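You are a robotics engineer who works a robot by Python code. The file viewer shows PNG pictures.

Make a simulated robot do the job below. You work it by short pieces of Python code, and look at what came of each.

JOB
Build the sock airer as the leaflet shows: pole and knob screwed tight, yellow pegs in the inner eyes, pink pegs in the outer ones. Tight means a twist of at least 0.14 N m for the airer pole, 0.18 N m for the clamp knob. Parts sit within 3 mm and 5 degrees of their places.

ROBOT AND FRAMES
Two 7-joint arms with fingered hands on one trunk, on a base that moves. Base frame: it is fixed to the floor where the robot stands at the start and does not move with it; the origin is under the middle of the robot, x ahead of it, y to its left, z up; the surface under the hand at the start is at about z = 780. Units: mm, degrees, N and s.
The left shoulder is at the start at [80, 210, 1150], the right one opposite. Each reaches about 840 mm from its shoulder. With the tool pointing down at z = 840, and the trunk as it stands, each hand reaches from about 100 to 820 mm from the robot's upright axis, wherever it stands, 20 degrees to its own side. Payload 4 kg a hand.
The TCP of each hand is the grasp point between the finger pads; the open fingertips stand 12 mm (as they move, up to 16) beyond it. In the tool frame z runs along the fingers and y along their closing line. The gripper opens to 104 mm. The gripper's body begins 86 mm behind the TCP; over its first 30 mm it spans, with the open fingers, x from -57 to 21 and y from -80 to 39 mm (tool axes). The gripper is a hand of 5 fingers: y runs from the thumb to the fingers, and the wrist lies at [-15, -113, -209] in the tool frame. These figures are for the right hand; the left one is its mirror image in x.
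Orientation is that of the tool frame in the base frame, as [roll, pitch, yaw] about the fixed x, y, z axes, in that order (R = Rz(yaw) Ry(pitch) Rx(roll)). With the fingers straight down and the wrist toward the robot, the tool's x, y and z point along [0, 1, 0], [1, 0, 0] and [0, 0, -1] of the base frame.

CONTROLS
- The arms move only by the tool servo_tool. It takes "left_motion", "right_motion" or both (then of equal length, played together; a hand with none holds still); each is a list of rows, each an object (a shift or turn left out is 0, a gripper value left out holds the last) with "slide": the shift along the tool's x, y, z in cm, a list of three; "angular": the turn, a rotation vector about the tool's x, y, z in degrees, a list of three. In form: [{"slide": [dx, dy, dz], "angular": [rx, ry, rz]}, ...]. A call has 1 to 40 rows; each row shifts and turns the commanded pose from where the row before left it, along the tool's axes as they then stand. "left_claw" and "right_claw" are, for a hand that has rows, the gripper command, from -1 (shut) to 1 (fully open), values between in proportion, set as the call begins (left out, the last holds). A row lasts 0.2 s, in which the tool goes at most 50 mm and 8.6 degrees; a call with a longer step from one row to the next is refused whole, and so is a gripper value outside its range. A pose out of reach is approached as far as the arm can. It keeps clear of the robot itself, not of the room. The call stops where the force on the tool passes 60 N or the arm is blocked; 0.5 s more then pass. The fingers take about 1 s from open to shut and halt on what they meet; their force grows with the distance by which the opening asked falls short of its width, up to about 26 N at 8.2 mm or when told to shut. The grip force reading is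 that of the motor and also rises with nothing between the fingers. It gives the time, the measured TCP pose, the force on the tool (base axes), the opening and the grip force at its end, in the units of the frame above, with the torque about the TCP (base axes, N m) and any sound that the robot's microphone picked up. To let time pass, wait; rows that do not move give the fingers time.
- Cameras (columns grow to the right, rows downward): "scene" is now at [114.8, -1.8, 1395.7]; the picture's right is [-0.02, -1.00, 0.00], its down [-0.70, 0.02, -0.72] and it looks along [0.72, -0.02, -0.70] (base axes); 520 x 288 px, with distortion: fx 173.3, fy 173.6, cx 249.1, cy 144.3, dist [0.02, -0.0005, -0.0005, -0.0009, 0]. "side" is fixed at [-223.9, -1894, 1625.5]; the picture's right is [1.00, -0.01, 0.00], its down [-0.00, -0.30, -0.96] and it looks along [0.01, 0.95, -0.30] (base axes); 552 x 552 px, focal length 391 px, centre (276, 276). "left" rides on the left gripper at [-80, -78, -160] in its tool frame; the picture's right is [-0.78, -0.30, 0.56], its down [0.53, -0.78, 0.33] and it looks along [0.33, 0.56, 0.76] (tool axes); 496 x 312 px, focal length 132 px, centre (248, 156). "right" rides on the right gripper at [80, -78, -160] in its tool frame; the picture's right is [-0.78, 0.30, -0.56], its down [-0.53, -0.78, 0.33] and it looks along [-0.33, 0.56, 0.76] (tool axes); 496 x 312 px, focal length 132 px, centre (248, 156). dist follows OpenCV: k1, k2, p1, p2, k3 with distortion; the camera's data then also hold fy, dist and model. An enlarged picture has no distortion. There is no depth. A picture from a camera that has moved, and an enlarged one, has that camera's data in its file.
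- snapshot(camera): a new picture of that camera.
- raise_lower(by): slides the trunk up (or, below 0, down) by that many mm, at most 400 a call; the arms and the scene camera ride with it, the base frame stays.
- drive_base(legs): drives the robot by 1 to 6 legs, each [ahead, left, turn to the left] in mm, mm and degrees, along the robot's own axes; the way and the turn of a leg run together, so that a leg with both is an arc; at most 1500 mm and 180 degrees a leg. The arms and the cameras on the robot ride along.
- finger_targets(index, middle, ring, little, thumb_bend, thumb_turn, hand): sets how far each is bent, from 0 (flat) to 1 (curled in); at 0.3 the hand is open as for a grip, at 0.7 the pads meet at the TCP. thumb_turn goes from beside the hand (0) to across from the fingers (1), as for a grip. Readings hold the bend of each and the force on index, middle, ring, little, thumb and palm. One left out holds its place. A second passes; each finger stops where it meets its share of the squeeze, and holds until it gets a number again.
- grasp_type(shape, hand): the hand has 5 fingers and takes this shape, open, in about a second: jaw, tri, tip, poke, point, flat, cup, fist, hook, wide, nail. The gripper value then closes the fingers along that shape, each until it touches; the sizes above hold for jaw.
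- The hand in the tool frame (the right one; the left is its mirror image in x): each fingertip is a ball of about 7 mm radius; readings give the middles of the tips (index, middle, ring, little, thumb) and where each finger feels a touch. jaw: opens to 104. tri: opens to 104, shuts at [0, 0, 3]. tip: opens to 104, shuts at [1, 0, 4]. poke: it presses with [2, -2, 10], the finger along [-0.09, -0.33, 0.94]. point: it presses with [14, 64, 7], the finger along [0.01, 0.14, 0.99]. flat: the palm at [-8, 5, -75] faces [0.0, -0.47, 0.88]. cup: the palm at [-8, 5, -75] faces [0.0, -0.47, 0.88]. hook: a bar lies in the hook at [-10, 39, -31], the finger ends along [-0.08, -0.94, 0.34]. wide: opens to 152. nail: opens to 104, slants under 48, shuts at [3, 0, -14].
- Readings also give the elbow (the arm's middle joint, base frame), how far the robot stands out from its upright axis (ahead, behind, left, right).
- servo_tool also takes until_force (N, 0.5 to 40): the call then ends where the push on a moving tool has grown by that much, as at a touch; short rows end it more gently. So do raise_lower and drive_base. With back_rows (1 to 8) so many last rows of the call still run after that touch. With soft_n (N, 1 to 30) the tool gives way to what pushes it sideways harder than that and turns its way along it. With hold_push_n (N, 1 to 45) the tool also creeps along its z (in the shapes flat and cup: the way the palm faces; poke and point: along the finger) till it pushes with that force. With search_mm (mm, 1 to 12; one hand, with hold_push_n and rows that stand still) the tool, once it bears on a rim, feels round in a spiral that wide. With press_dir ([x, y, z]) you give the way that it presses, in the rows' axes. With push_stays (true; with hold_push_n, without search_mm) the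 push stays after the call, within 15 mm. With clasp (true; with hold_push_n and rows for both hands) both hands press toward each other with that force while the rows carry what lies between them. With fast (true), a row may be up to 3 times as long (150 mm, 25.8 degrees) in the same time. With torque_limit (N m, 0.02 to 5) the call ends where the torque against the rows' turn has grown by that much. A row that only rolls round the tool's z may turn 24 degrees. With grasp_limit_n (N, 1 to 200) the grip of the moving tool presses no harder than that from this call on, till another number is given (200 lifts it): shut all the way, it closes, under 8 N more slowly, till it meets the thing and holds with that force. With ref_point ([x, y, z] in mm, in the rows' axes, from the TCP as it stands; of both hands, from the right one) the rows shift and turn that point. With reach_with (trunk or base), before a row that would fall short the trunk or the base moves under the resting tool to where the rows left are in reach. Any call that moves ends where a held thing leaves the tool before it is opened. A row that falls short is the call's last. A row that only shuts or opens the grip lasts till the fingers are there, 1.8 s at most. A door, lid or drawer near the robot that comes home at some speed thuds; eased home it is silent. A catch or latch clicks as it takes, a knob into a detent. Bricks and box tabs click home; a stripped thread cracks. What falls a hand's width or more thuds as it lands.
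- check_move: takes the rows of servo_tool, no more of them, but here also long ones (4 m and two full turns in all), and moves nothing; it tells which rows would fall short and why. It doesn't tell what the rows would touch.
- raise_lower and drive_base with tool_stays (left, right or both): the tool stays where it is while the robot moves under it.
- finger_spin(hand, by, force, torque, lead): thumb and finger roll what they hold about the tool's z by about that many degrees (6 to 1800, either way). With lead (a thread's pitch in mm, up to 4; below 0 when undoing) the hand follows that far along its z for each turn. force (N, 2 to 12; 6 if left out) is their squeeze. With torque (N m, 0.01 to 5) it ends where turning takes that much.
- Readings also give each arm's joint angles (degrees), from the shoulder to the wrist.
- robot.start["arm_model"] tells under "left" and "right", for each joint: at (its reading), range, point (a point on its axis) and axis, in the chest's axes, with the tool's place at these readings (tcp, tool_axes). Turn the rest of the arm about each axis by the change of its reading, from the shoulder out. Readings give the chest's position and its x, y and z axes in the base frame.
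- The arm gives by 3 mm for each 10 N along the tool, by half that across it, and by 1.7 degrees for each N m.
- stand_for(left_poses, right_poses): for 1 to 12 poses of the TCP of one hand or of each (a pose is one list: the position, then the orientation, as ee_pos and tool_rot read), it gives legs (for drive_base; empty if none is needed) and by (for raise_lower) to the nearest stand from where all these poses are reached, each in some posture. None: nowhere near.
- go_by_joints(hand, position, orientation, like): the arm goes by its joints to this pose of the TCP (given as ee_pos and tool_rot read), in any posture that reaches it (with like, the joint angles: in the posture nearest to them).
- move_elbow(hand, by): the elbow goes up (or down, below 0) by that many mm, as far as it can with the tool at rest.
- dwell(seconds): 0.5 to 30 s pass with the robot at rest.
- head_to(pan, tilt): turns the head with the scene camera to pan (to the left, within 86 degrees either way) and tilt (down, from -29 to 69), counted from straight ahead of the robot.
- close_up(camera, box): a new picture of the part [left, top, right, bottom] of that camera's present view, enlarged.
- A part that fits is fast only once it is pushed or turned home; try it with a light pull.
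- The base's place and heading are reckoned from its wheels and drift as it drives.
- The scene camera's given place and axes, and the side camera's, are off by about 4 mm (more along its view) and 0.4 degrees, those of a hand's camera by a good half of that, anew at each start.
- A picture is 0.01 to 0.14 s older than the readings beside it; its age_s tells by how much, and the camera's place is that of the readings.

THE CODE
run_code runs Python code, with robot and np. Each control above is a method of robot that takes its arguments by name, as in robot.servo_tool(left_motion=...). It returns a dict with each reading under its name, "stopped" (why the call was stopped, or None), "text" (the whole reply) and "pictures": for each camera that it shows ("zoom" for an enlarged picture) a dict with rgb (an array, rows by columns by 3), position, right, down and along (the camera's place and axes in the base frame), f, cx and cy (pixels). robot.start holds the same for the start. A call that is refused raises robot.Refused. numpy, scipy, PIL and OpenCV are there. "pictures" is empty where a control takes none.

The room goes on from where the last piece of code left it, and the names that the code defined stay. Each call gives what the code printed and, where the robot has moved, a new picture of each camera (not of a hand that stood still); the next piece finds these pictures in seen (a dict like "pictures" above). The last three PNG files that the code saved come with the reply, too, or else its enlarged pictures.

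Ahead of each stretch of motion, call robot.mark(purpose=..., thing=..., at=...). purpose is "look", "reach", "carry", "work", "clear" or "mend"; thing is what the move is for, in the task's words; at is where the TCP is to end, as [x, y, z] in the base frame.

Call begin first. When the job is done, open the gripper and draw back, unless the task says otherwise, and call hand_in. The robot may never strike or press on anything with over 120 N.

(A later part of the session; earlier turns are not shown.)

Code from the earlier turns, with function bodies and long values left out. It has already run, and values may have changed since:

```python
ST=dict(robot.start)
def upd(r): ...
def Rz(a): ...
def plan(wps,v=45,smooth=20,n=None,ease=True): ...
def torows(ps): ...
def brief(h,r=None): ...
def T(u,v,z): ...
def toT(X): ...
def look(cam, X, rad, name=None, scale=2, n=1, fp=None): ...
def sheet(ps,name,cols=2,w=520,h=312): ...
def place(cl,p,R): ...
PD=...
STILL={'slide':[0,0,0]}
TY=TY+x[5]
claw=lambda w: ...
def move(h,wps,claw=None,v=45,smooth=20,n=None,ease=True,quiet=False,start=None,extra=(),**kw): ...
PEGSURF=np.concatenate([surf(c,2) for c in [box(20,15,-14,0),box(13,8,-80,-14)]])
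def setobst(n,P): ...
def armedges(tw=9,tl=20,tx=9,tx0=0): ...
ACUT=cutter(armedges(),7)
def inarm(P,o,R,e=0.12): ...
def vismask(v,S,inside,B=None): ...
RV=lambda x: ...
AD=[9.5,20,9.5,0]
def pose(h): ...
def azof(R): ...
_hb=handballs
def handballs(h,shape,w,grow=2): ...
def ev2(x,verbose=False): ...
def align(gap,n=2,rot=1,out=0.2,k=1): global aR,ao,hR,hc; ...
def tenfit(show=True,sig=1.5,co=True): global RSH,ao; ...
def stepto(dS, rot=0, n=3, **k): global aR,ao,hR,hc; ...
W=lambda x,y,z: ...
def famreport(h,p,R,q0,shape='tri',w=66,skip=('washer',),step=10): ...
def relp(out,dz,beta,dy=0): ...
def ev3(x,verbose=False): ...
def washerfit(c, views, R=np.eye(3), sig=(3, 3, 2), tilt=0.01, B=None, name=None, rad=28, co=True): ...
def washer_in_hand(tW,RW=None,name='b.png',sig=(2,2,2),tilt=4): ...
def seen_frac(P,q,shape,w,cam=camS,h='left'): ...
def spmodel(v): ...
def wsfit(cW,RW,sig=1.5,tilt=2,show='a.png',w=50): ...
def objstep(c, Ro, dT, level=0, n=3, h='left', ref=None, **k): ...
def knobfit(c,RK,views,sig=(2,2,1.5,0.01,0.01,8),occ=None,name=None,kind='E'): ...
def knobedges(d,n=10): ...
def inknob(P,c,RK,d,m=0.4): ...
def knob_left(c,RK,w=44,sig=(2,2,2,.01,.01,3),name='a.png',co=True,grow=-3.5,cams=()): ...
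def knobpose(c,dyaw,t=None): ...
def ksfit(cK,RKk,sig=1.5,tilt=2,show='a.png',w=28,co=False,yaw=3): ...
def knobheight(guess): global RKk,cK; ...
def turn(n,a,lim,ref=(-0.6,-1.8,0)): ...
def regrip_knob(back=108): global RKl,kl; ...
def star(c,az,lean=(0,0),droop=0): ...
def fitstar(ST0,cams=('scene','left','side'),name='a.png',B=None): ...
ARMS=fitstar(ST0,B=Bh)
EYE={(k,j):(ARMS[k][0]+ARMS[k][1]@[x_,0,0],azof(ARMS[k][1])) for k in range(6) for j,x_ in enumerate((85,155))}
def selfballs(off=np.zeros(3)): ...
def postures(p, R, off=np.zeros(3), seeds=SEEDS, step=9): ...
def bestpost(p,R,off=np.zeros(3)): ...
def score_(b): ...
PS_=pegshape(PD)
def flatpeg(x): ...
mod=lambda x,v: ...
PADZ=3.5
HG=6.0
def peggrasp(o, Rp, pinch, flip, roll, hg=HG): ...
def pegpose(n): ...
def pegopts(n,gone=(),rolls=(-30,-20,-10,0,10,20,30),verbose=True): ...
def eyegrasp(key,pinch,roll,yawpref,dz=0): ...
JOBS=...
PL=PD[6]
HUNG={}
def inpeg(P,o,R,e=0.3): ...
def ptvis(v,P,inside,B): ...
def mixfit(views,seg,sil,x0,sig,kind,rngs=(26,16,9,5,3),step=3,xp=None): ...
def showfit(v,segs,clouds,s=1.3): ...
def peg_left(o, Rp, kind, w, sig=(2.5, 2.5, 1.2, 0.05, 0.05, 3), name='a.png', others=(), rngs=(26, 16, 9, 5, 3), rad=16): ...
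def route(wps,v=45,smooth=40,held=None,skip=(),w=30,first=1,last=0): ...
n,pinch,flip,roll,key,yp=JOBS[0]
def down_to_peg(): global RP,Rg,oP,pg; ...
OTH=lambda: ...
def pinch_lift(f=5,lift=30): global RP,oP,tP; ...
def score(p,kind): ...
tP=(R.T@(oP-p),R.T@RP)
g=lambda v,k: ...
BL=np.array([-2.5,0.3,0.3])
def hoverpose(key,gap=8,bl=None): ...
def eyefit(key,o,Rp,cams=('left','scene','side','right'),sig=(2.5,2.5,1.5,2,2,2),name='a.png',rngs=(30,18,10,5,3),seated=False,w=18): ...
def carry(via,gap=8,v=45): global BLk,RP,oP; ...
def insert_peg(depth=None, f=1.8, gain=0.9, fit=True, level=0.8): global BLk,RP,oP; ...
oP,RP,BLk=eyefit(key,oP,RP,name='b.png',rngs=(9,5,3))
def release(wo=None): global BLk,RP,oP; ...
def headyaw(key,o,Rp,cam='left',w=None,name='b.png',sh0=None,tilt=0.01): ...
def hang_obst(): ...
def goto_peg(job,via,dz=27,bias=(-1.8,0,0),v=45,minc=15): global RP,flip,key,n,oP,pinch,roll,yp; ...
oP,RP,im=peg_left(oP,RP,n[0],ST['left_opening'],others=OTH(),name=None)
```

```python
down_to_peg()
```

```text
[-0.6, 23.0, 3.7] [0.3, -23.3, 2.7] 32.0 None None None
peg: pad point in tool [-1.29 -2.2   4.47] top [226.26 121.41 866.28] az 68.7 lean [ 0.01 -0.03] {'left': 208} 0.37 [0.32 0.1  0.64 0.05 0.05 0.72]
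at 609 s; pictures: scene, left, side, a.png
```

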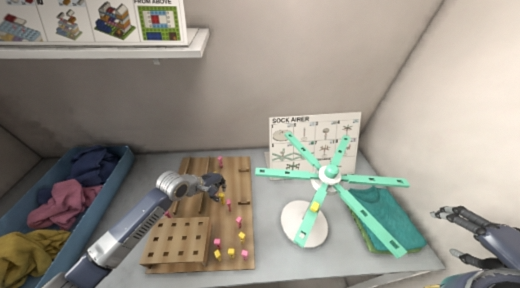

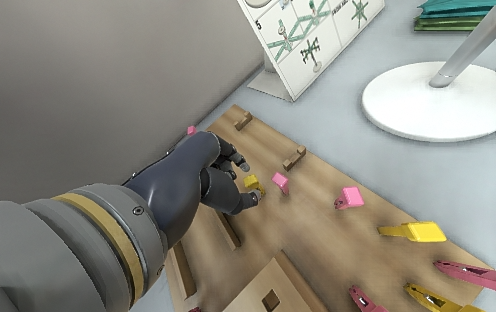

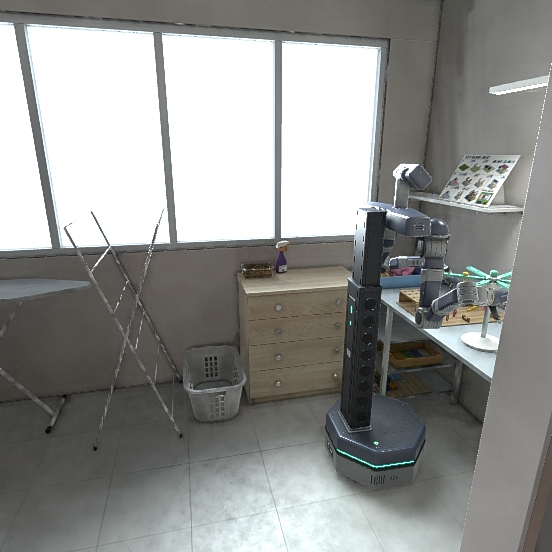

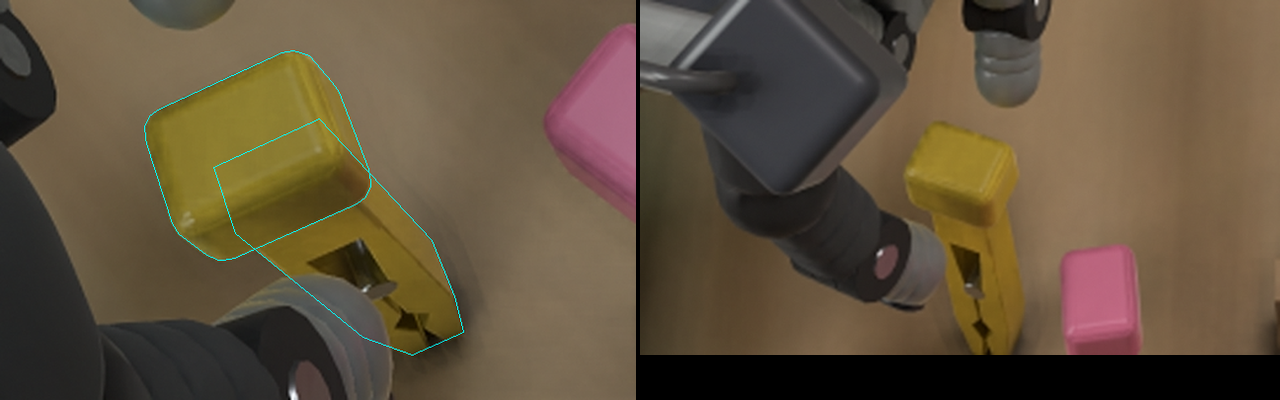

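```python
pinch_lift()
```

```text
0 [4.6, 0.0, 0.0, 0.0, 4.4, 0.1] 10.7 [-0.9, 12.0, 4.3] [0.3, -14.3, 1.9] [[-0.8, 8.0, 4.6], None, None, None, [-1.1, -8.8, 2.9]] None
[4.9, 0.0, 0.0, 0.0, 4.8, 0.1] 9.5 [-0.9, 12.0, 4.3] [0.3, -14.3, 1.9] None
peg: pad point in tool [-1.52 -1.31  3.65] top [226.26 120.82 895.73] az 66.5 lean [ 2.66 -1.01] {'left': 174} 0.18 [0.36 0.12 0.63 0.27 0.2  1.36]
at 611 s; pictures: scene, left, side, a.png
```

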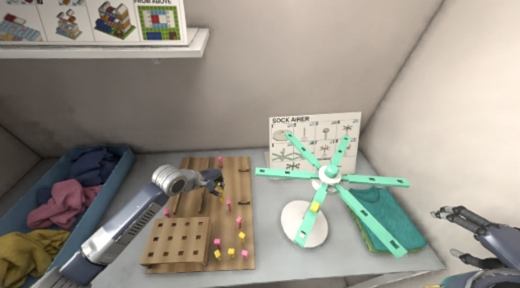

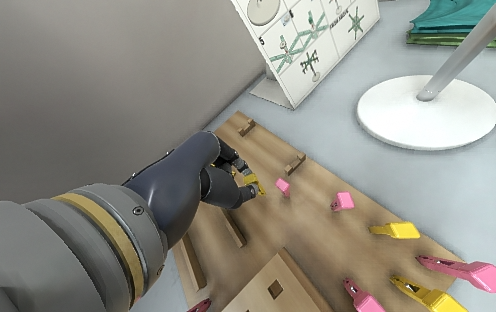

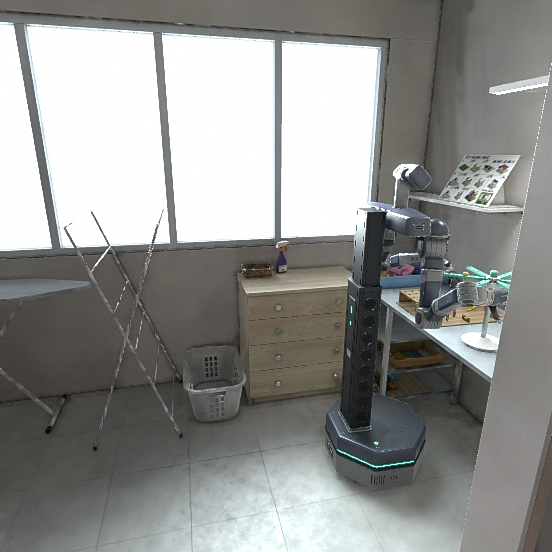

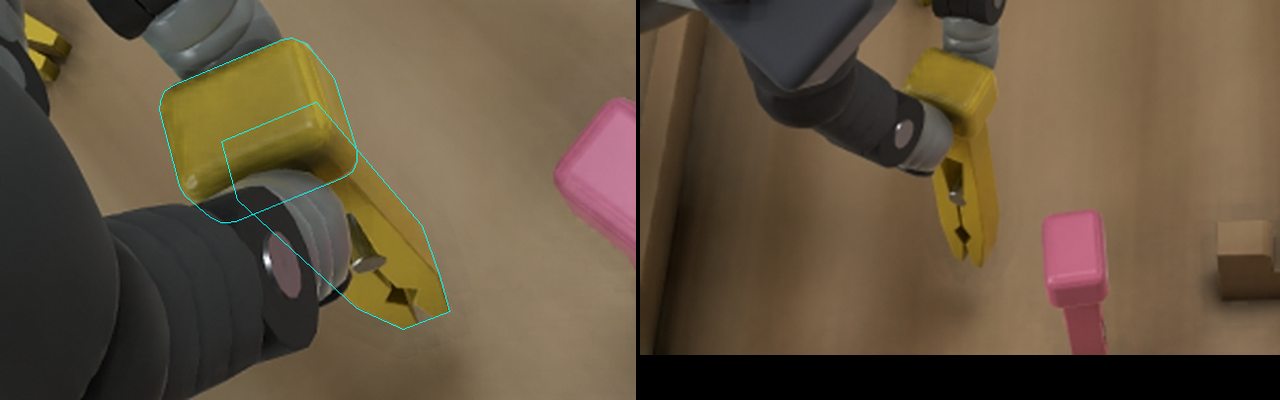

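```python
p,R=pose('left'); hp=hoverpose(key); Rh=hp[1]; print(toT(hp[0]))
via=[(p+[0,0,75],R),(T(205,70,1130),None),(T(140,0,1215),Rh),(T(105,-200,1228),Rh)]
from scipy.spatial.transform import Rotation as Rot, Slerp
def mixR(Ra,Rb,a): return Ra@Rot.from_rotvec(a*Rot.from_matrix(Ra.T@Rb).as_rotvec()).as_matrix()
via[1]=(via[1][0],mixR(R,Rh,0.7))
wps=via+[(hp[0]+[0,0,16],hp[1]),hp]
route(wps,held=PEGSURF@tP[1].T+tP[0],w=20,last=2)
sheet([look('scene',EYE[key][0],150,n=1)],'a.png',1,640,400)
```

```text
[ 132.7  -310.52 1180.25]
18 rows; every row is in reach | e 0.1 end q [-43.  97. -73.  54.  45. -94.  89.] elbow [  71.   47. 1279.] [(17, 'P4', 'held', 1), (21, 'placed', 'held', 8), (27, 'knobtop', 'held', 13), (38, 'pole', 'held', 13), (51, 'hub', 'held', 15)]
at 611 s; pictures: scene, side, a.png
```

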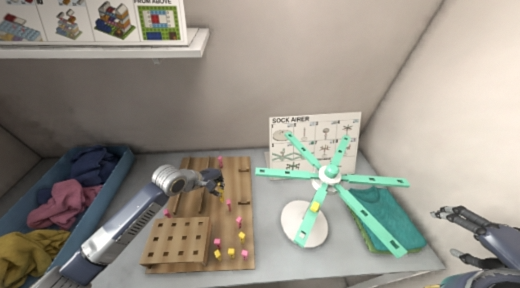

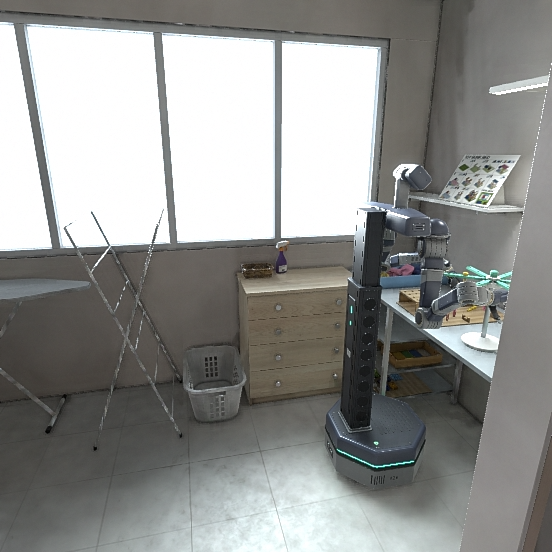

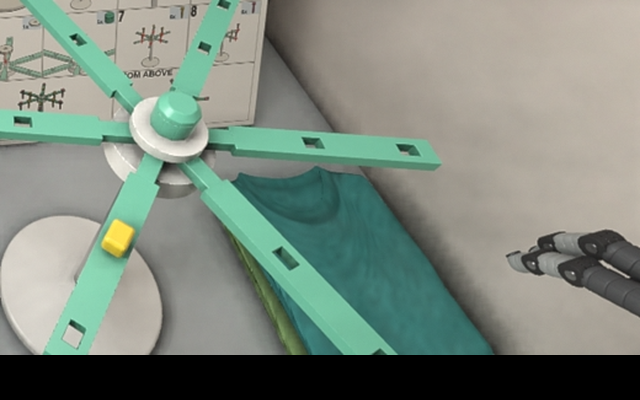

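```python
via=[(p+[0,0,75],R),(T(205,85,1140),mixR(R,Rh,0.7)),(T(140,15,1220),Rh),(T(103,-200,1230),Rh)]
carry(via)
```

```text
18 rows; every row is in reach | e 0.1 end q [-42.  98. -74.  54.  47. -93.  90.] elbow [  71.   49. 1284.] [(17, 'P4', 'held', 1), (28, 'knobtop', 'held', 14), (31, 'placed', 'held', 15), (40, 'pole', 'held', 14), (51, 'hub', 'held', 15)]
18 rows; err [ 3.7  -0.03 -0.75] [-0.12 -0.36  0.06]
left t 616.2 pos [765.6, -365.5, 1181.3] rot [176.7, 14.9, 94.4] F [0.0, -0.5, 0.9] T [-0.01, 0.04, 0.01] open 9.5 grip 4.5 ff [4.7, 0.1, 0.0, 0.1, 4.8, 0.0] q [-40.6, 102.4, -84.0, 55.3, 56.2, -89.0, 93.4] elbow [643.7, -12.7, 1311.7] stopped None
  > left joints allow a turn about the tool's z of: [140.0, 0.0]
[-0.9, 12.0, 4.3] [-0.1, -14.6, 2.5] None
tip-eye (out,left,up) [0.3  3.52 6.64] top-eye [ 0.12  3.62 86.38] axis at eye [0.31 3.51] lean [-0.13  0.07] yaw 0.3
   {'left': 209, 'scene': 217, 'side': 93, 'right': 232} {'left': 107, 'scene': 79, 'side': 89, 'right': 180} 0.24 sd [0.35 0.42 0.3  0.3  0.23 1.25] shifts [ 0.24  0.46 -0.39  0.22  0.09  0.08 -0.33  0.29  0.17  0.63  0.67  3.78]
at 616 s; pictures: scene, left, side, a.png
```

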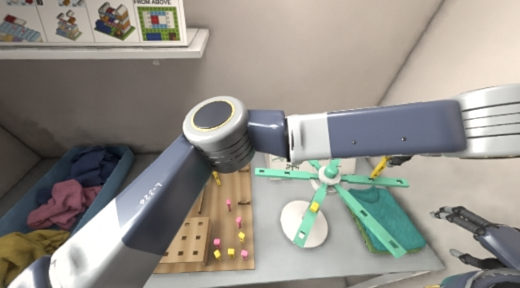

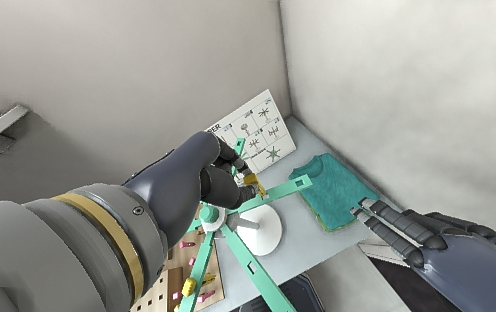

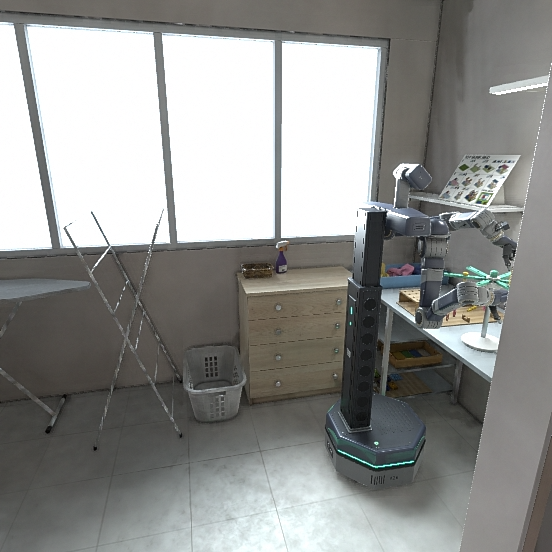

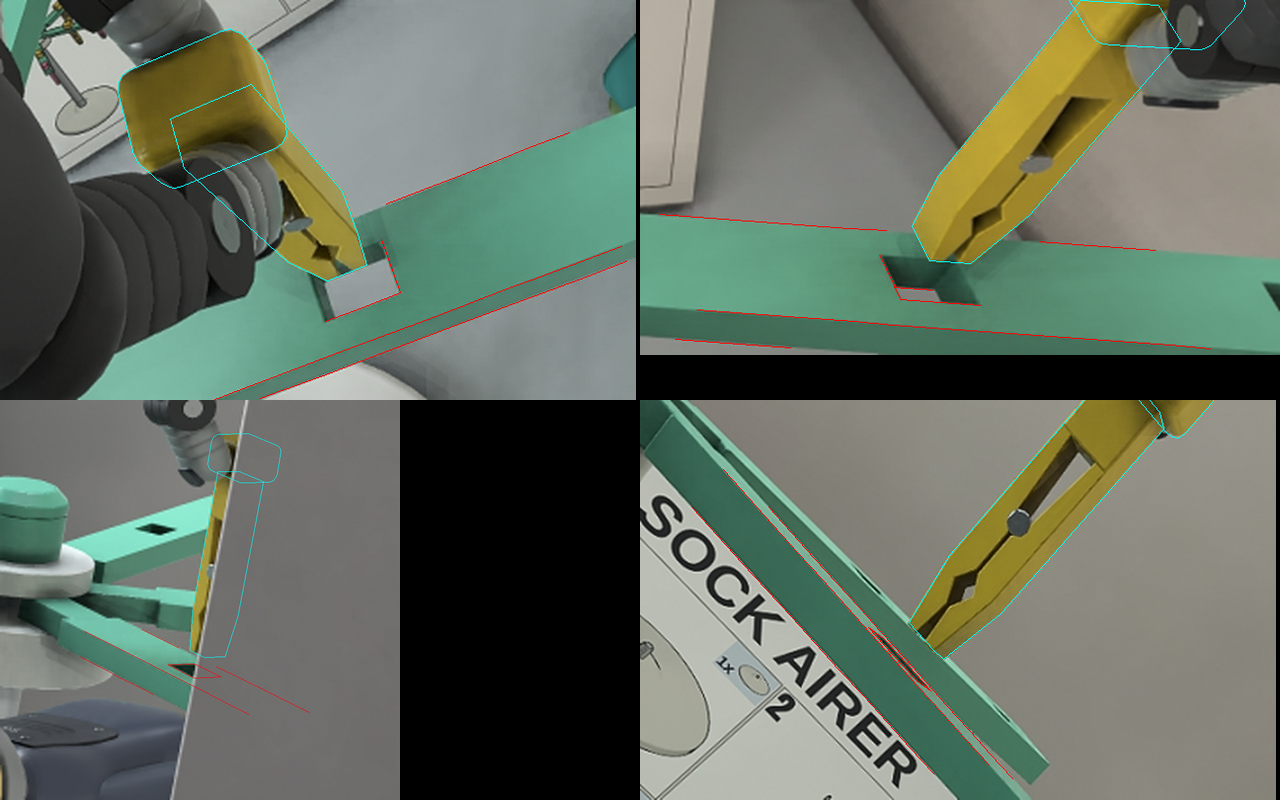

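```python
p,R=pose('left')
for d in [(-4,0,0),(-10,0,0),(-20,0,0),(-40,0,0),(-4,0,-40),(-4,0,-80),(-10,0,-80),(-20,0,-80),(-40,0,-80),(0,-70,0),(-10,-70,-80),(-90,70,0),(-90,70,-80)]:
    dd=Rz(TY)@np.array(d,float); k=max(1,int(np.linalg.norm(dd)/8))
    t=robot.check_move(left_motion=torows([(p+dd*i/k,R) for i in range(k+1)]))['text']; print(d,t[:330].replace('\n',' | '))
oP,RP,BLk=eyefit(key,oP,RP,cams=('left','scene','right')); print(BLk,headyaw(key,oP,RP,name=None)[0])
```

```text
(-4, 0, 0) every row is in reach | left fingertips at the last pose, as now bent (base frame): [[773.0, -366.0, 1177.0], [754.0, -343.0, 1233.0], [749.0, -325.0, 1235.0], [746.0, -314.0, 1237.0], [747.0, -368.0, 1177.0]]
(-10, 0, 0) every row is in reach | left fingertips at the last pose, as now bent (base frame): [[767.0, -367.0, 1177.0], [748.0, -344.0, 1233.0], [743.0, -326.0, 1235.0], [740.0, -315.0, 1237.0], [741.0, -369.0, 1177.0]]
(-20, 0, 0) every row is in reach | left fingertips at the last pose, as now bent (base frame): [[757.0, -369.0, 1177.0], [738.0, -346.0, 1233.0], [733.0, -328.0, 1235.0], [730.0, -316.0, 1237.0], [731.0, -371.0, 1177.0]]
(-40, 0, 0) every row is in reach | left fingertips at the last pose, as now bent (base frame): [[737.0, -372.0, 1178.0], [718.0, -349.0, 1233.0], [713.0, -331.0, 1236.0], [710.0, -320.0, 1238.0], [711.0, -374.0, 1177.0]]
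(-4, 0, -40) every row is in reach | left fingertips at the last pose, as now bent (base frame): [[773.0, -366.0, 1137.0], [754.0, -343.0, 1193.0], [749.0, -325.0, 1195.0], [746.0, -314.0, 1197.0], [747.0, -368.0, 1137.0]]
(-4, 0, -80) every row is in reach | left fingertips at the last pose, as now bent (base frame): [[773.0, -366.0, 1098.0], [754.0, -343.0, 1153.0], [749.0, -326.0, 1156.0], [746.0, -314.0, 1158.0], [747.0, -368.0, 1097.0]]
(-10, 0, -80) every row is in reach | left fingertips at the last pose, as now bent (base frame): [[767.0, -367.0, 1097.0], [748.0, -344.0, 1153.0], [743.0, -326.0, 1155.0], [740.0, -314.0, 1157.0], [741.0, -369.0, 1097.0]]
(-20, 0, -80) every row is in reach | left fingertips at the last pose, as now bent (base frame): [[757.0, -369.0, 1097.0], [738.0, -346.0, 1153.0], [733.0, -328.0, 1155.0], [730.0, -316.0, 1157.0], [731.0, -371.0, 1097.0]]
(-40, 0, -80) every row is in reach | left fingertips at the last pose, as now bent (base frame): [[738.0, -373.0, 1098.0], [718.0, -350.0, 1153.0], [714.0, -332.0, 1156.0], [710.0, -320.0, 1158.0], [712.0, -375.0, 1097.0]]
(0, -70, 0) every row is in reach | left fingertips at the last pose, as now bent (base frame): [[789.0, -434.0, 1177.0], [770.0, -411.0, 1233.0], [765.0, -394.0, 1235.0], [762.0, -382.0, 1237.0], [763.0, -436.0, 1177.0]]
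(-10, -70, -80) every row is in reach | left fingertips at the last pose, as now bent (base frame): [[778.0, -436.0, 1098.0], [759.0, -414.0, 1154.0], [755.0, -396.0, 1156.0], [751.0, -384.0, 1158.0], [753.0, -438.0, 1097.0]]
(-90, 70, 0) every row is in reach | left fingertips at the last pose, as now bent (base frame): [[676.0, -312.0, 1178.0], [657.0, -289.0, 1233.0], [652.0, -272.0, 1236.0], [649.0, -260.0, 1238.0], [650.0, -314.0, 1177.0]]
(-90, 70, -80) left hand would fall short: row 15, 16, 17 (row 15: the arm would meet the other arm; short by 7.0 mm and 0.0 degrees; the last pose is in reach with the trunk moved by -100.0 mm; with reach_with the robot looks for a place from which the rows are in reach) | left fingertips at the last pose, as now bent (base frame): [[675.0, -31
tip-eye (out,left,up) [0.43 3.65 6.51] top-eye [ 0.13  3.71 86.24] axis at eye [0.45 3.64] lean [-0.21  0.04] yaw 0.4
   {'left': 209, 'scene': 221, 'right': 235} {'left': 110, 'scene': 79, 'right': 179} 0.23 sd [0.38 0.37 0.36 0.35 0.23 1.28] shifts [ 0.31  0.57 -0.51  0.18  0.12  0.02  0.59  0.86  3.61]
left (4, 0) yaw 0.4 top-eye [ 0.15  3.7  86.25] {} {'left': 154} 0.39 sd 0.26
[-2.19  0.87 -0.21] 0.4277133781187672
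at 616 s; pictures: scene, side, a.png
```

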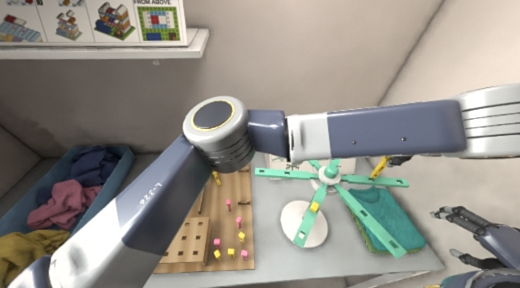

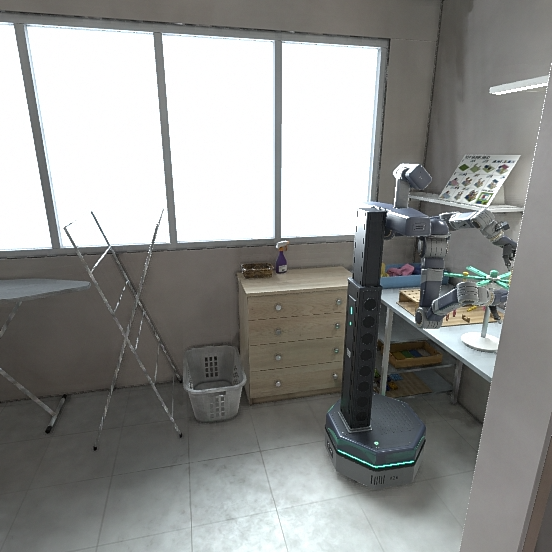

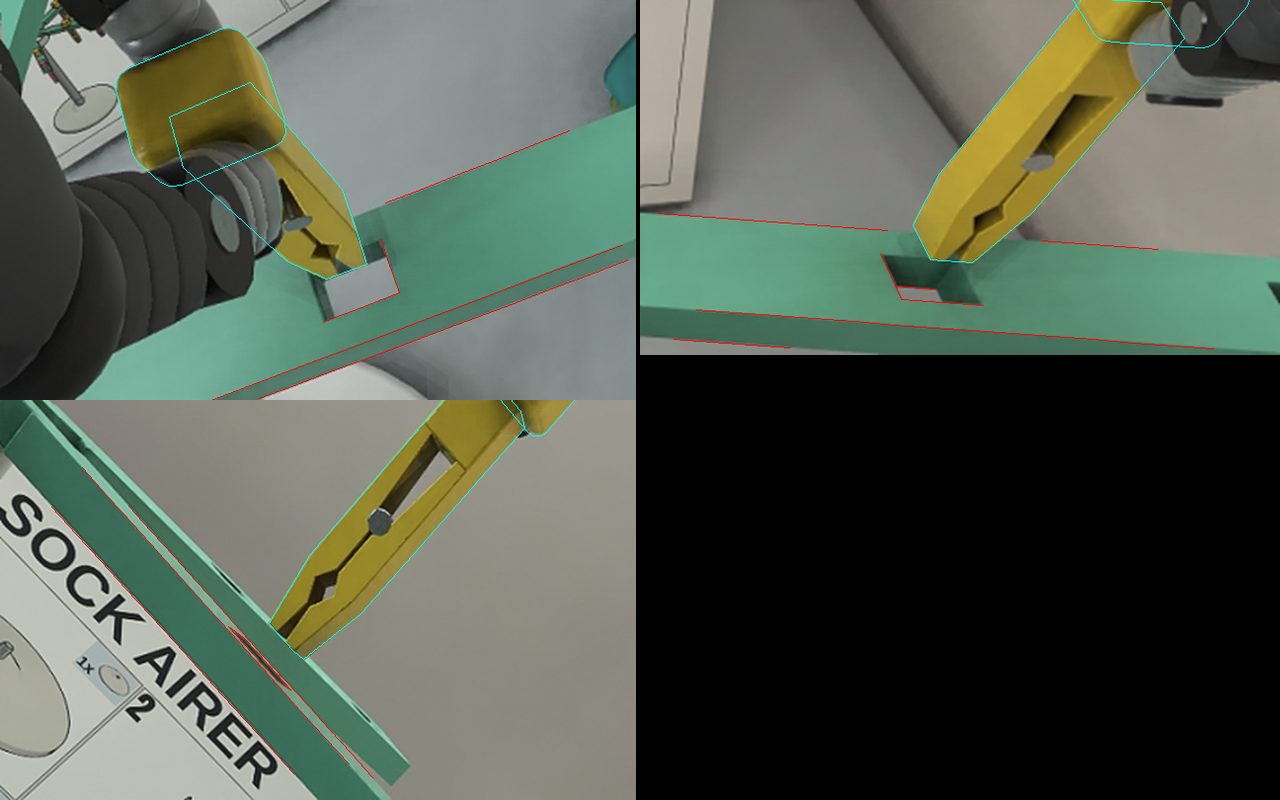

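```python
CAMS=('left','scene','side','right')
def track(p,R):
    global oP,RP
    p2,R2=pose('left'); Qh=R2@R.T; oP=p2+Qh@(oP+BLk-p)-BLk; RP=Qh@RP
def tiperr():
    e_,az=EYE[key]; return Rz(TY+az).T@(oP-RP[:,2]*PL-e_)
def align(yaw=0,gap2=2.5,level=0.8,gain=1.0):
    e_,az=EYE[key]; p,R=pose('left'); z=RP[:,2]; tip=oP-z*PL; d=tip-e_
    lean=np.degrees(np.cross(z,[0,0,1.])); rv=(lean*level if np.linalg.norm(lean)>1.2 else 0*lean)+np.array([0,0,-yaw*(abs(yaw)>1.0)])
    tl=tip+BLk; lat=np.r_[-d[:2]*gain,0]; z1=max(d[2]-gap2,0)
    st=[(0.65,lat*0.65+[0,0,-z1*0.4]),(1,lat+[0,0,-z1])]
    ps=[(p,R)]+[(tl+s+RV(rv*a)@(p-tl),RV(rv*a)@R) for a,s in st]
    r=upd(robot.servo_tool(left_motion=torows(ps))); track(p,R); print('align rv',rv,'tip now',tiperr(),r['stopped'],r['left_fingertips'][0],r['left_fingertips'][4])
def sink(depth=None,f=1.8,fit=True,cams=None,gain=0.7):
    global oP,RP,BLk
    e_,az=EYE[key]; p,R=pose('left'); z=RP[:,2]; d=oP-z*PL-e_; gap=d[2]; L=gap+(depth if depth else PL-PD[2]+0.5)
    endxy=-(z[:2]/z[2])*(PL-PD[2]-5); lat=np.r_[-d[:2]*gain,0] if gap>0 else np.zeros(3)
    zs=[max(gap-1,1),gap+1.5,gap+5,gap+9.5] if gap>0 else [4]
    while zs[-1]<L-9: zs.append(zs[-1]+5)
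    zs=[a for a in zs if a<L-1]; zs=zs+[a for a in (L-4,L-2) if a>zs[-1]+1]+[L]
    fr=lambda a:np.clip((a-gap-6)/(PL-PD[2]-6),0,1)
    ps=[(p,R)]+[(p+lat+np.r_[endxy*(fr(a)-fr(0)),-a],R) for a in zs]
    t=robot.check_move(left_motion=torows(ps))['text']; assert 'every row is in reach' in t,t
    r=upd(robot.servo_tool(left_motion=torows(ps),until_force=f)); p2,R2=pose('left'); print(len(zs),'rows; sank %.1f of %.1f'%(p[2]-p2[2],L),'side err',(p2-ps[-1][0])[:2],r['stopped'] and r['stopped'][:22],r['left_contact_force'],r['left_finger forces'],r.get('left_touch'),r.get('heard'))
    track(p,R)
    if fit: oP,RP,BLk=eyefit(key,oP,RP,cams=cams or CAMS,seated=oP[2]-e_[2]<40)
CAMS=('left','scene','right')
align(0)
e=tiperr()
if abs(e[1])<0.8 and abs(e[0])<2: sink()
else: oP,RP,BLk=eyefit(key,oP,RP,cams=CAMS)
```

```text
align rv [0. 0. 0.] tip now [-1.68 -0.15  2.81] None [-0.9, 12.0, 4.3] [-0.1, -14.6, 2.5]
17 rows; sank 68.1 of 69.3 side err [-1.03  0.79] None [-0.8, 0.1, -0.3] [5.1, 0.0, 0.0, 0.0, 4.8, 0.1] [[-1.1, 7.1, 3.5], None, None, None, [-0.8, -7.8, 3.4]] None
tip-eye (out,left,up) [ -0.97  -0.81 -65.54] top-eye [-1.31 -0.23 14.19] axis at eye [-1.25 -0.33] lean [-0.24  0.42] yaw 0.5
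   {'left': 93, 'right': 203} {'left': 144, 'right': 141} 0.3 sd [0.29 1.34 0.31 0.34 0.23 1.15] shifts [-0.39  0.12  0.26 -0.11 -0.34  3.44]
at 621 s; pictures: scene, left, side, a.png
```

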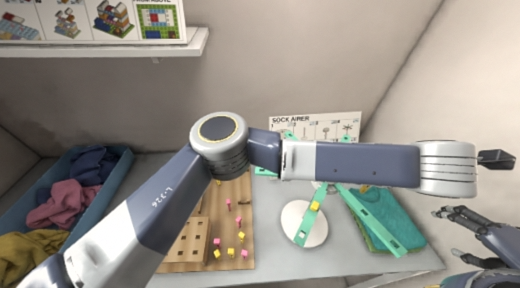

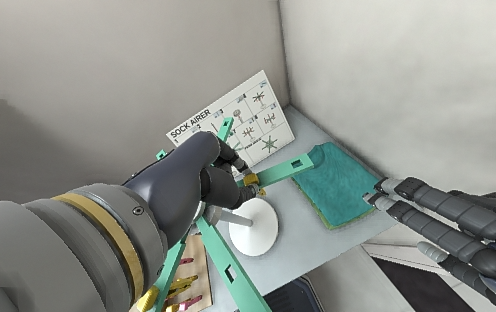

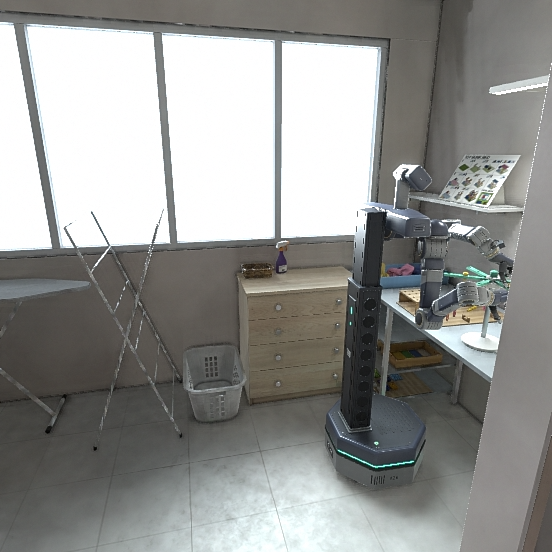

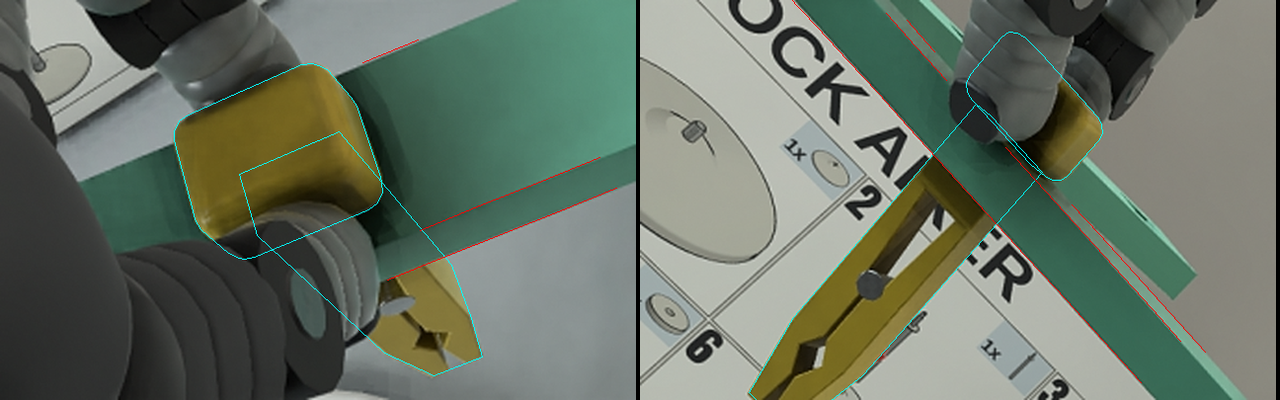

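```python
def release(wo=None,cams=None):
    global oP,RP,BLk
    robot.mark(purpose='clear',thing=('yellow' if n[0]=='Y' else 'pink')+' peg',at=(pose('left')[0]+[0,0,45]).tolist())
    r=upd(robot.servo_tool(left_motion=[STILL],left_claw=claw(wo or (31 if pinch=='L' else 26)))); print(r['left_opening'],r['left_finger forces'],r.get('heard'))
    e_,az=EYE[key]; oP,RP,BLk=eyefit(key,e_+[0,0,13.8],Rz(TY+azof(RP)),cams=cams or CAMS,seated=True,sig=(.8,.8,.5,1,1,4),w=r['left_opening'],rngs=(14,9,5,3,3)); HUNG[key]=(oP,RP)
release()
headyaw(key,oP,RP,name=None)
```

```text
24.8 [0.0, 0.0, 0.1, 0.0, 0.0, 0.1] None
tip-eye (out,left,up) [ -0.09  -0.57 -65.77] top-eye [-0.28 -0.38 13.96] axis at eye [-0.25 -0.41] lean [-0.14  0.14] yaw 0.6
   {'left': 97, 'right': 187} {'left': 145, 'right': 152} 0.25 sd [0.24 0.71 0.25 0.32 0.22 1.26] shifts [-0.65  1.2   1.02 -0.87  0.61  3.74]
left (4, 0) yaw 1.1 top-eye [-0.28 -0.51 14.02] {'left': 18} {'left': 307} 0.36 sd 0.20
at 622 s; pictures: scene, left, side, a.png
```

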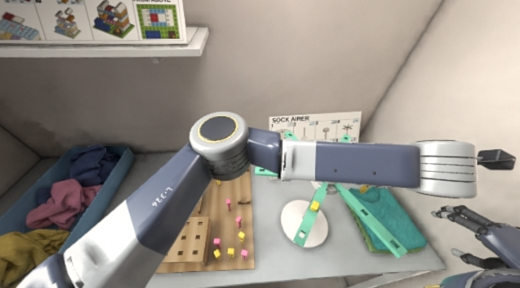

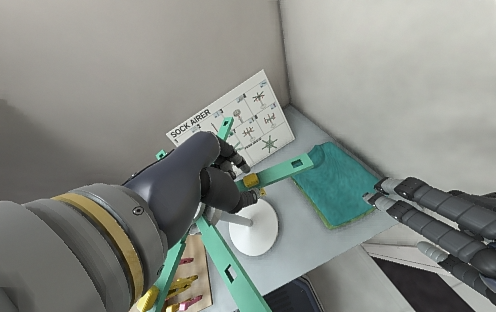

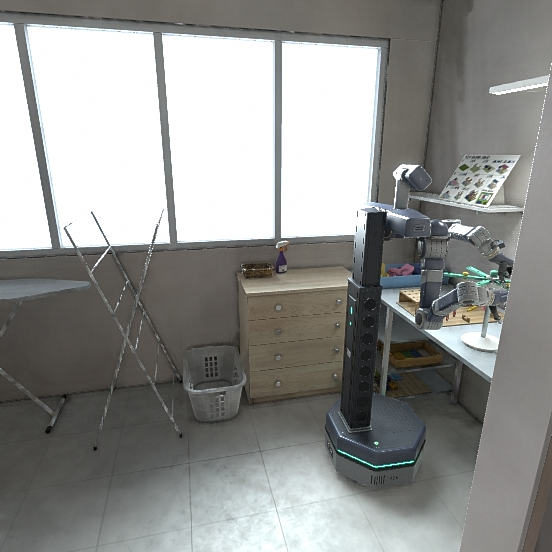

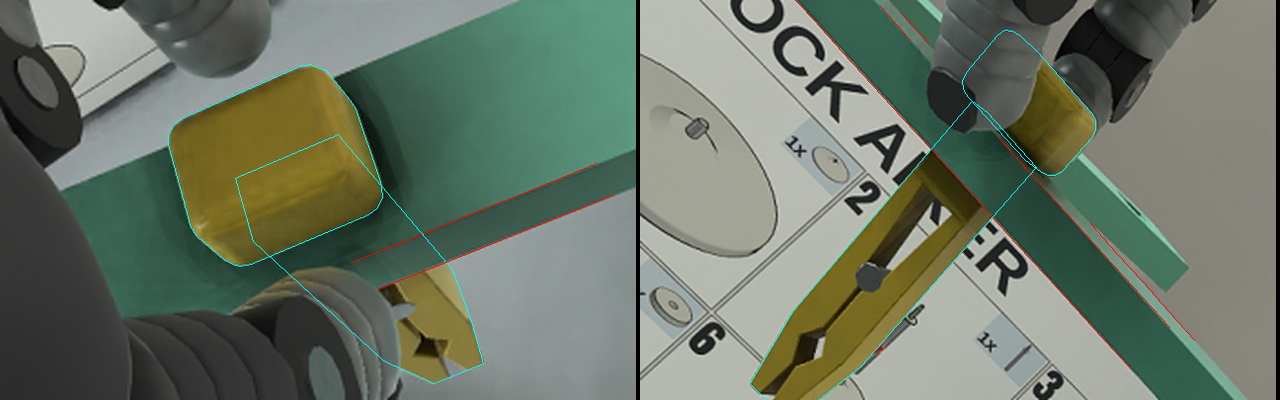

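```python
def rpeg(job): 
    o,Rp=pegpose(job[0]); return peggrasp(o,Rp,job[1],job[2],job[3])[1]
def bestp():
    for j in JOBS: print(j[0],np.round(Rot.from_matrix(Rz(-TY)@rpeg(j)).as_euler('xyz',degrees=True)))
p,R=pose('left'); Rg=rpeg(JOBS[2])
goto_peg(JOBS[2],[(T(115,-240,1180),R),(T(70,-60,1170),mixR(R,Rg,0.6)),(T(40,65,1080),None)])
```

```text
16 rows; left hand would fall short: row 11, 12, 13, 14, 15, 16 (row 11: the arm would meet the robot's body; short by 11.0 mm and 0.0 degrees; another posture | e 2.9 end q [  36.   69. -140.  134.   -2.  -79.  126.] elbow [  65.  412. 1155.] [(30, 'Y2', 'indextip', 14), (36, 'knobtop', 'indextip', 3), (39, 'Y1', 'thumbtip', 14), (41, 'P1', 'thumbtip', 14), (47, 'pole', 'indextip', 3)]
Traceback (most recent call last):
  File "code307", line 6, in <module>
    goto_peg(JOBS[2],[(T(115,-240,1180),R),(T(70,-60,1170),mixR(R,Rg,0.6)),(T(40,65,1080),None)])
    ~~~~~~~~^^^^^^^^^^^^^^^^^^^^^^^^^^^^^^^^^^^^^^^^^^^^^^^^^^^^^^^^^^^^^^^^^^^^^^^^^^^^^^^^^^^^^
  File "code296", line 8, in goto_peg
    ok,c=route(wps,w=w,last=1,first=2,v=v); assert ok and c>minc
                                                   ^^^^^^^^^^^^^
AssertionError
at 622 s; pictures: scene, side
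```

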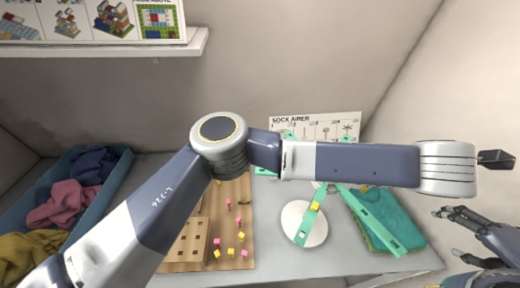

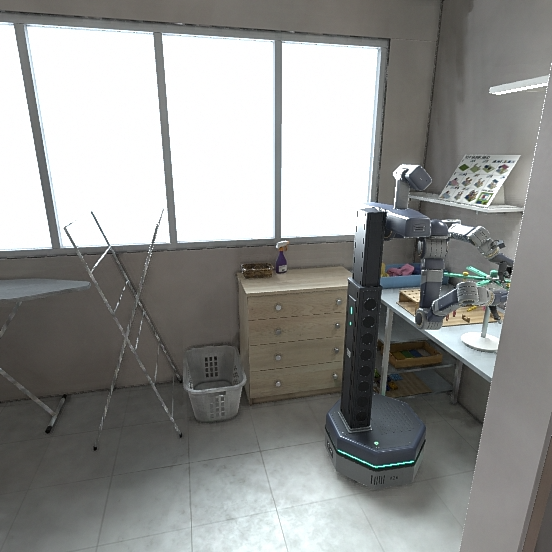

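```python
def hy(R):
    y=Rz(-TY)@R[:,1]; return np.degrees(np.arctan2(y[1],y[0]))
for j in JOBS[2:]: 
    o,Rp=pegpose(j[0]); print(j,'peg az %.0f'%azof(Rp),'hand yaw %.0f'%hy(rpeg(j)),'at eye %.0f'%hy(eyegrasp(j[4],j[1],j[3],j[5])[1]))
def tryroute(job,via,dz=27):
    o,Rp=pegpose(job[0]); pg,Rg=peggrasp(o,Rp,job[1],job[2],job[3]); p,R=pose('left'); hov=(pg+[0,0,dz],Rg)
    wps=[(p+[0,0,45],R)]+[(a,Rg if b is None else b) for a,b in via]+[(hov[0]+[0,0,45],Rg),hov,(pg,Rg)]
    ps=plan([pose('left')]+wps,v=45,smooth=40); print(robot.check_move(left_motion=torows(ps))['text'].split('\n')[0][:400])
    return route(wps,w=26,last=2,first=2)
p,R=pose('left'); Rg=rpeg(JOBS[2])
tryroute(JOBS[2],[(T(115,-240,1180),R),(T(90,-40,1170),mixR(R,Rg,0.3)),(T(90,65,1050),mixR(R,Rg,0.7))])
tryroute(JOBS[2],[(T(115,-240,1180),R),(T(100,0,1160),R),(T(100,70,1000),R)])
```

```text
('Y2', 'S', 1, -15, (1, 0), -6) peg az 85 hand yaw -5 at eye -7
('Y1', 'S', 1, -20, (3, 0), -66) peg az 32 hand yaw -58 at eye -67
('Y3', 'S', 1, -5, (0, 0), -66) peg az 53 hand yaw -37 at eye -67
('Y6', 'L', 0, 20, (5, 0), -36) peg az -66 hand yaw -66 at eye -37
('P3', 'L', 1, -28, (5, 1), -36) peg az 140 hand yaw -40 at eye -37
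('P1', 'L', 1, 18, (4, 1), -96) peg az 73 hand yaw -107 at eye -97
('P4', 'L', 0, -20, (0, 1), 23) peg az 5 hand yaw 5 at eye 23
('P6', 'S', 1, -20, (3, 1), -66) peg az 26 hand yaw -64 at eye -67
('P5', 'L', 1, -22, (2, 1), -36) peg az 149 hand yaw -31 at eye -37
('P2', 'L', 1, 10, (1, 1), -96) peg az 86 hand yaw -94 at eye -97
every row is in reach
17 rows; every row is in reach | e 0.3 end q [  41.   64. -143.  129.   -7.  -76.  122.] elbow [  42.  423. 1129.] [(33, 'Y2', 'thumbtip', 14), (35, 'knobtop', 'indextip', 3), (42, 'Y1', 'thumbtip', 14), (42, 'Y3', 'indextip', 14), (43, 'placed', 'indextip', 9)]
every row is in reach
17 rows; every row is in reach | e 0.3 end q [  42.   63. -143.  129.   -7.  -75.  121.] elbow [  39.  425. 1126.] [(33, 'Y2', 'thumbtip', 14), (33, 'knobtop', 'indextip', 3), (37, 'placed', 'indextip', 9), (41, 'Y3', 'indextip', 14), (42, 'Y1', 'thumbtip', 14)]
at 622 s; pictures: scene, side
```

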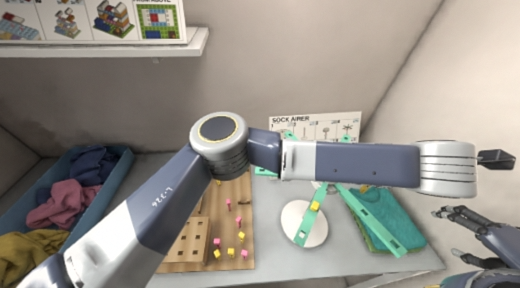

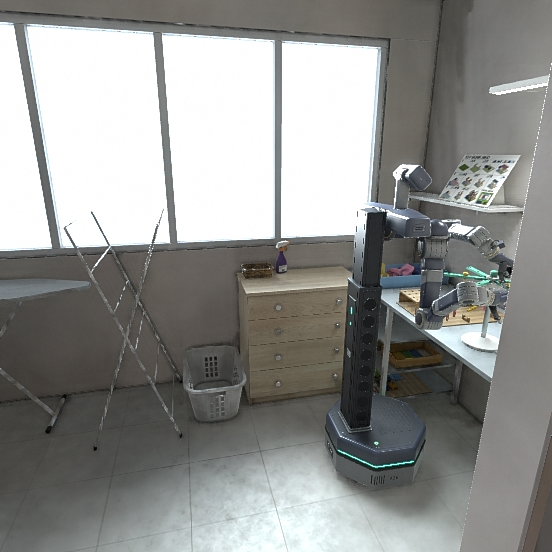

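```python
goto_peg(JOBS[2],[(T(115,-240,1180),R),(T(92,-35,1170),mixR(R,Rg,0.3)),(T(90,68,1045),mixR(R,Rg,0.7))])
```

```text
16 rows; every row is in reach | e 0.3 end q [  41.   66. -140.  134.   -3.  -79.  120.] elbow [  45.  425. 1137.] [(30, 'Y2', 'thumbtip', 14), (35, 'knobtop', 'indextip', 3), (39, 'Y1', 'thumbtip', 14), (40, 'Y3', 'indextip', 14), (44, 'placed', 'index', 9)]
16 rows; err [-0.69 -1.07  1.93] [-0.12  0.18  0.04]
left t 626.5 pos [597.8, -4.0, 892.7] rot [-179.8, 15.1, 94.9] F [-0.7, -0.7, 0.1] T [0.01, 0.0, -0.01] open 24.8 grip 0.1 ff [0.0, 0.0, 0.0, 0.0, 0.0, 0.0] q [38.1, 67.3, -140.2, 133.9, -2.8, -78.9, 123.1] elbow [559.6, 337.6, 1148.0] stopped None
  > left joints allow a turn about the tool's z of: [350.0, -40.0]
[-0.4, 19.8, 4.2] [0.5, -20.4, 3.3] None
peg: pad point in tool [ 7.28 -0.29 31.14] top [ 31.69  72.94 866.26] az 85.1 lean [ 0. -0.] {'left': 145} 0.24 [0.36 0.21 0.88 0.05 0.05 1.17]
at 626 s; pictures: scene, left, side, a.png
```

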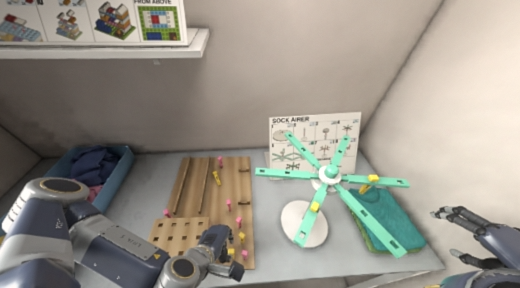

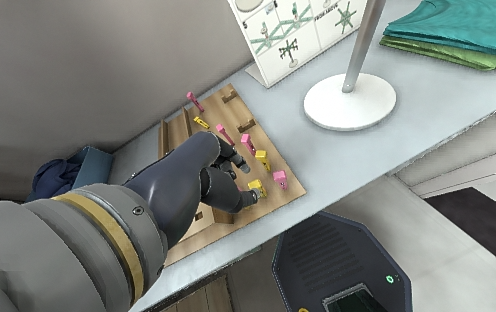

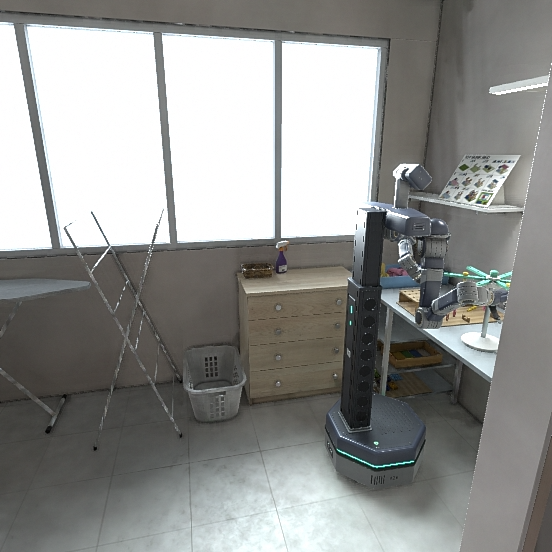

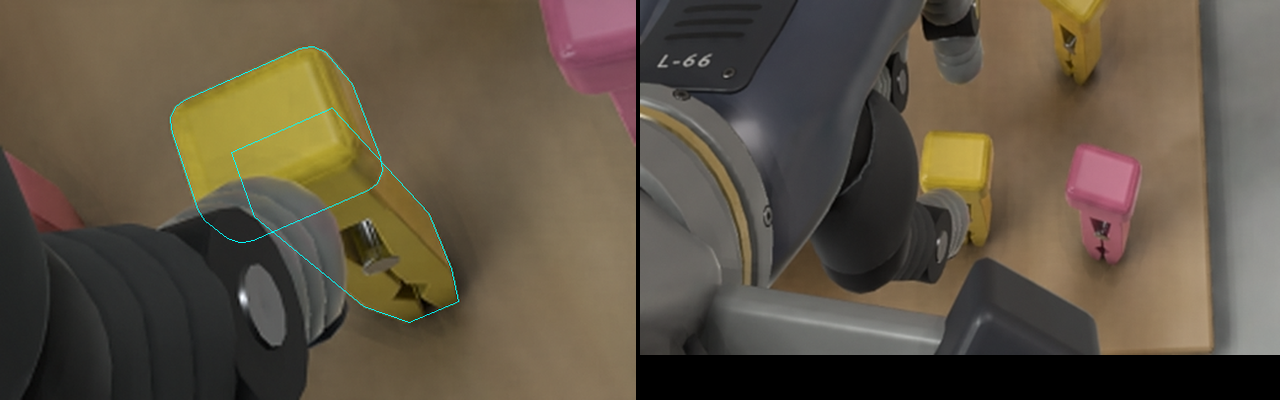

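```python
def padoff():
    p,R=pose('left'); return R.T@(oP-RP[:,2]*HG-p)-np.array([0,-0.9,PADZ])
down_to_peg(); d=padoff(); print(d)
if abs(d[0])<2 and abs(d[1])<2 and abs(d[2])<2: pinch_lift()
```

```text
[-0.4, 19.8, 4.2] [0.5, -20.4, 3.3] 24.8 None None None
peg: pad point in tool [0.15 0.34 2.01] top [ 31.05  72.8  865.78] az 84.9 lean [ 0. -0.] {'left': 180} 0.26 [0.34 0.19 0.7  0.05 0.05 0.79]
[ 0.15  1.24 -1.49]
0 [5.9, 0.0, 0.1, 0.0, 5.9, 0.0] 8.5 [-0.8, 11.1, 4.3] [-0.6, -14.3, 2.4] [[-1.2, 6.3, 4.7], None, None, None, [-1.0, -9.1, 3.4]] None
[5.8, 0.0, 0.0, 0.0, 5.7, 0.0] 8.4 [-0.8, 11.1, 4.3] [0.1, -15.3, 3.3] None
peg: pad point in tool [ 0.62 -2.11  2.39] top [ 30.02  73.31 895.66] az 83.3 lean [-1.04 -0.06] {'left': 123} 0.24 [0.34 0.25 0.66 0.29 0.27 1.54]
at 630 s; pictures: scene, left, side, a.png
```

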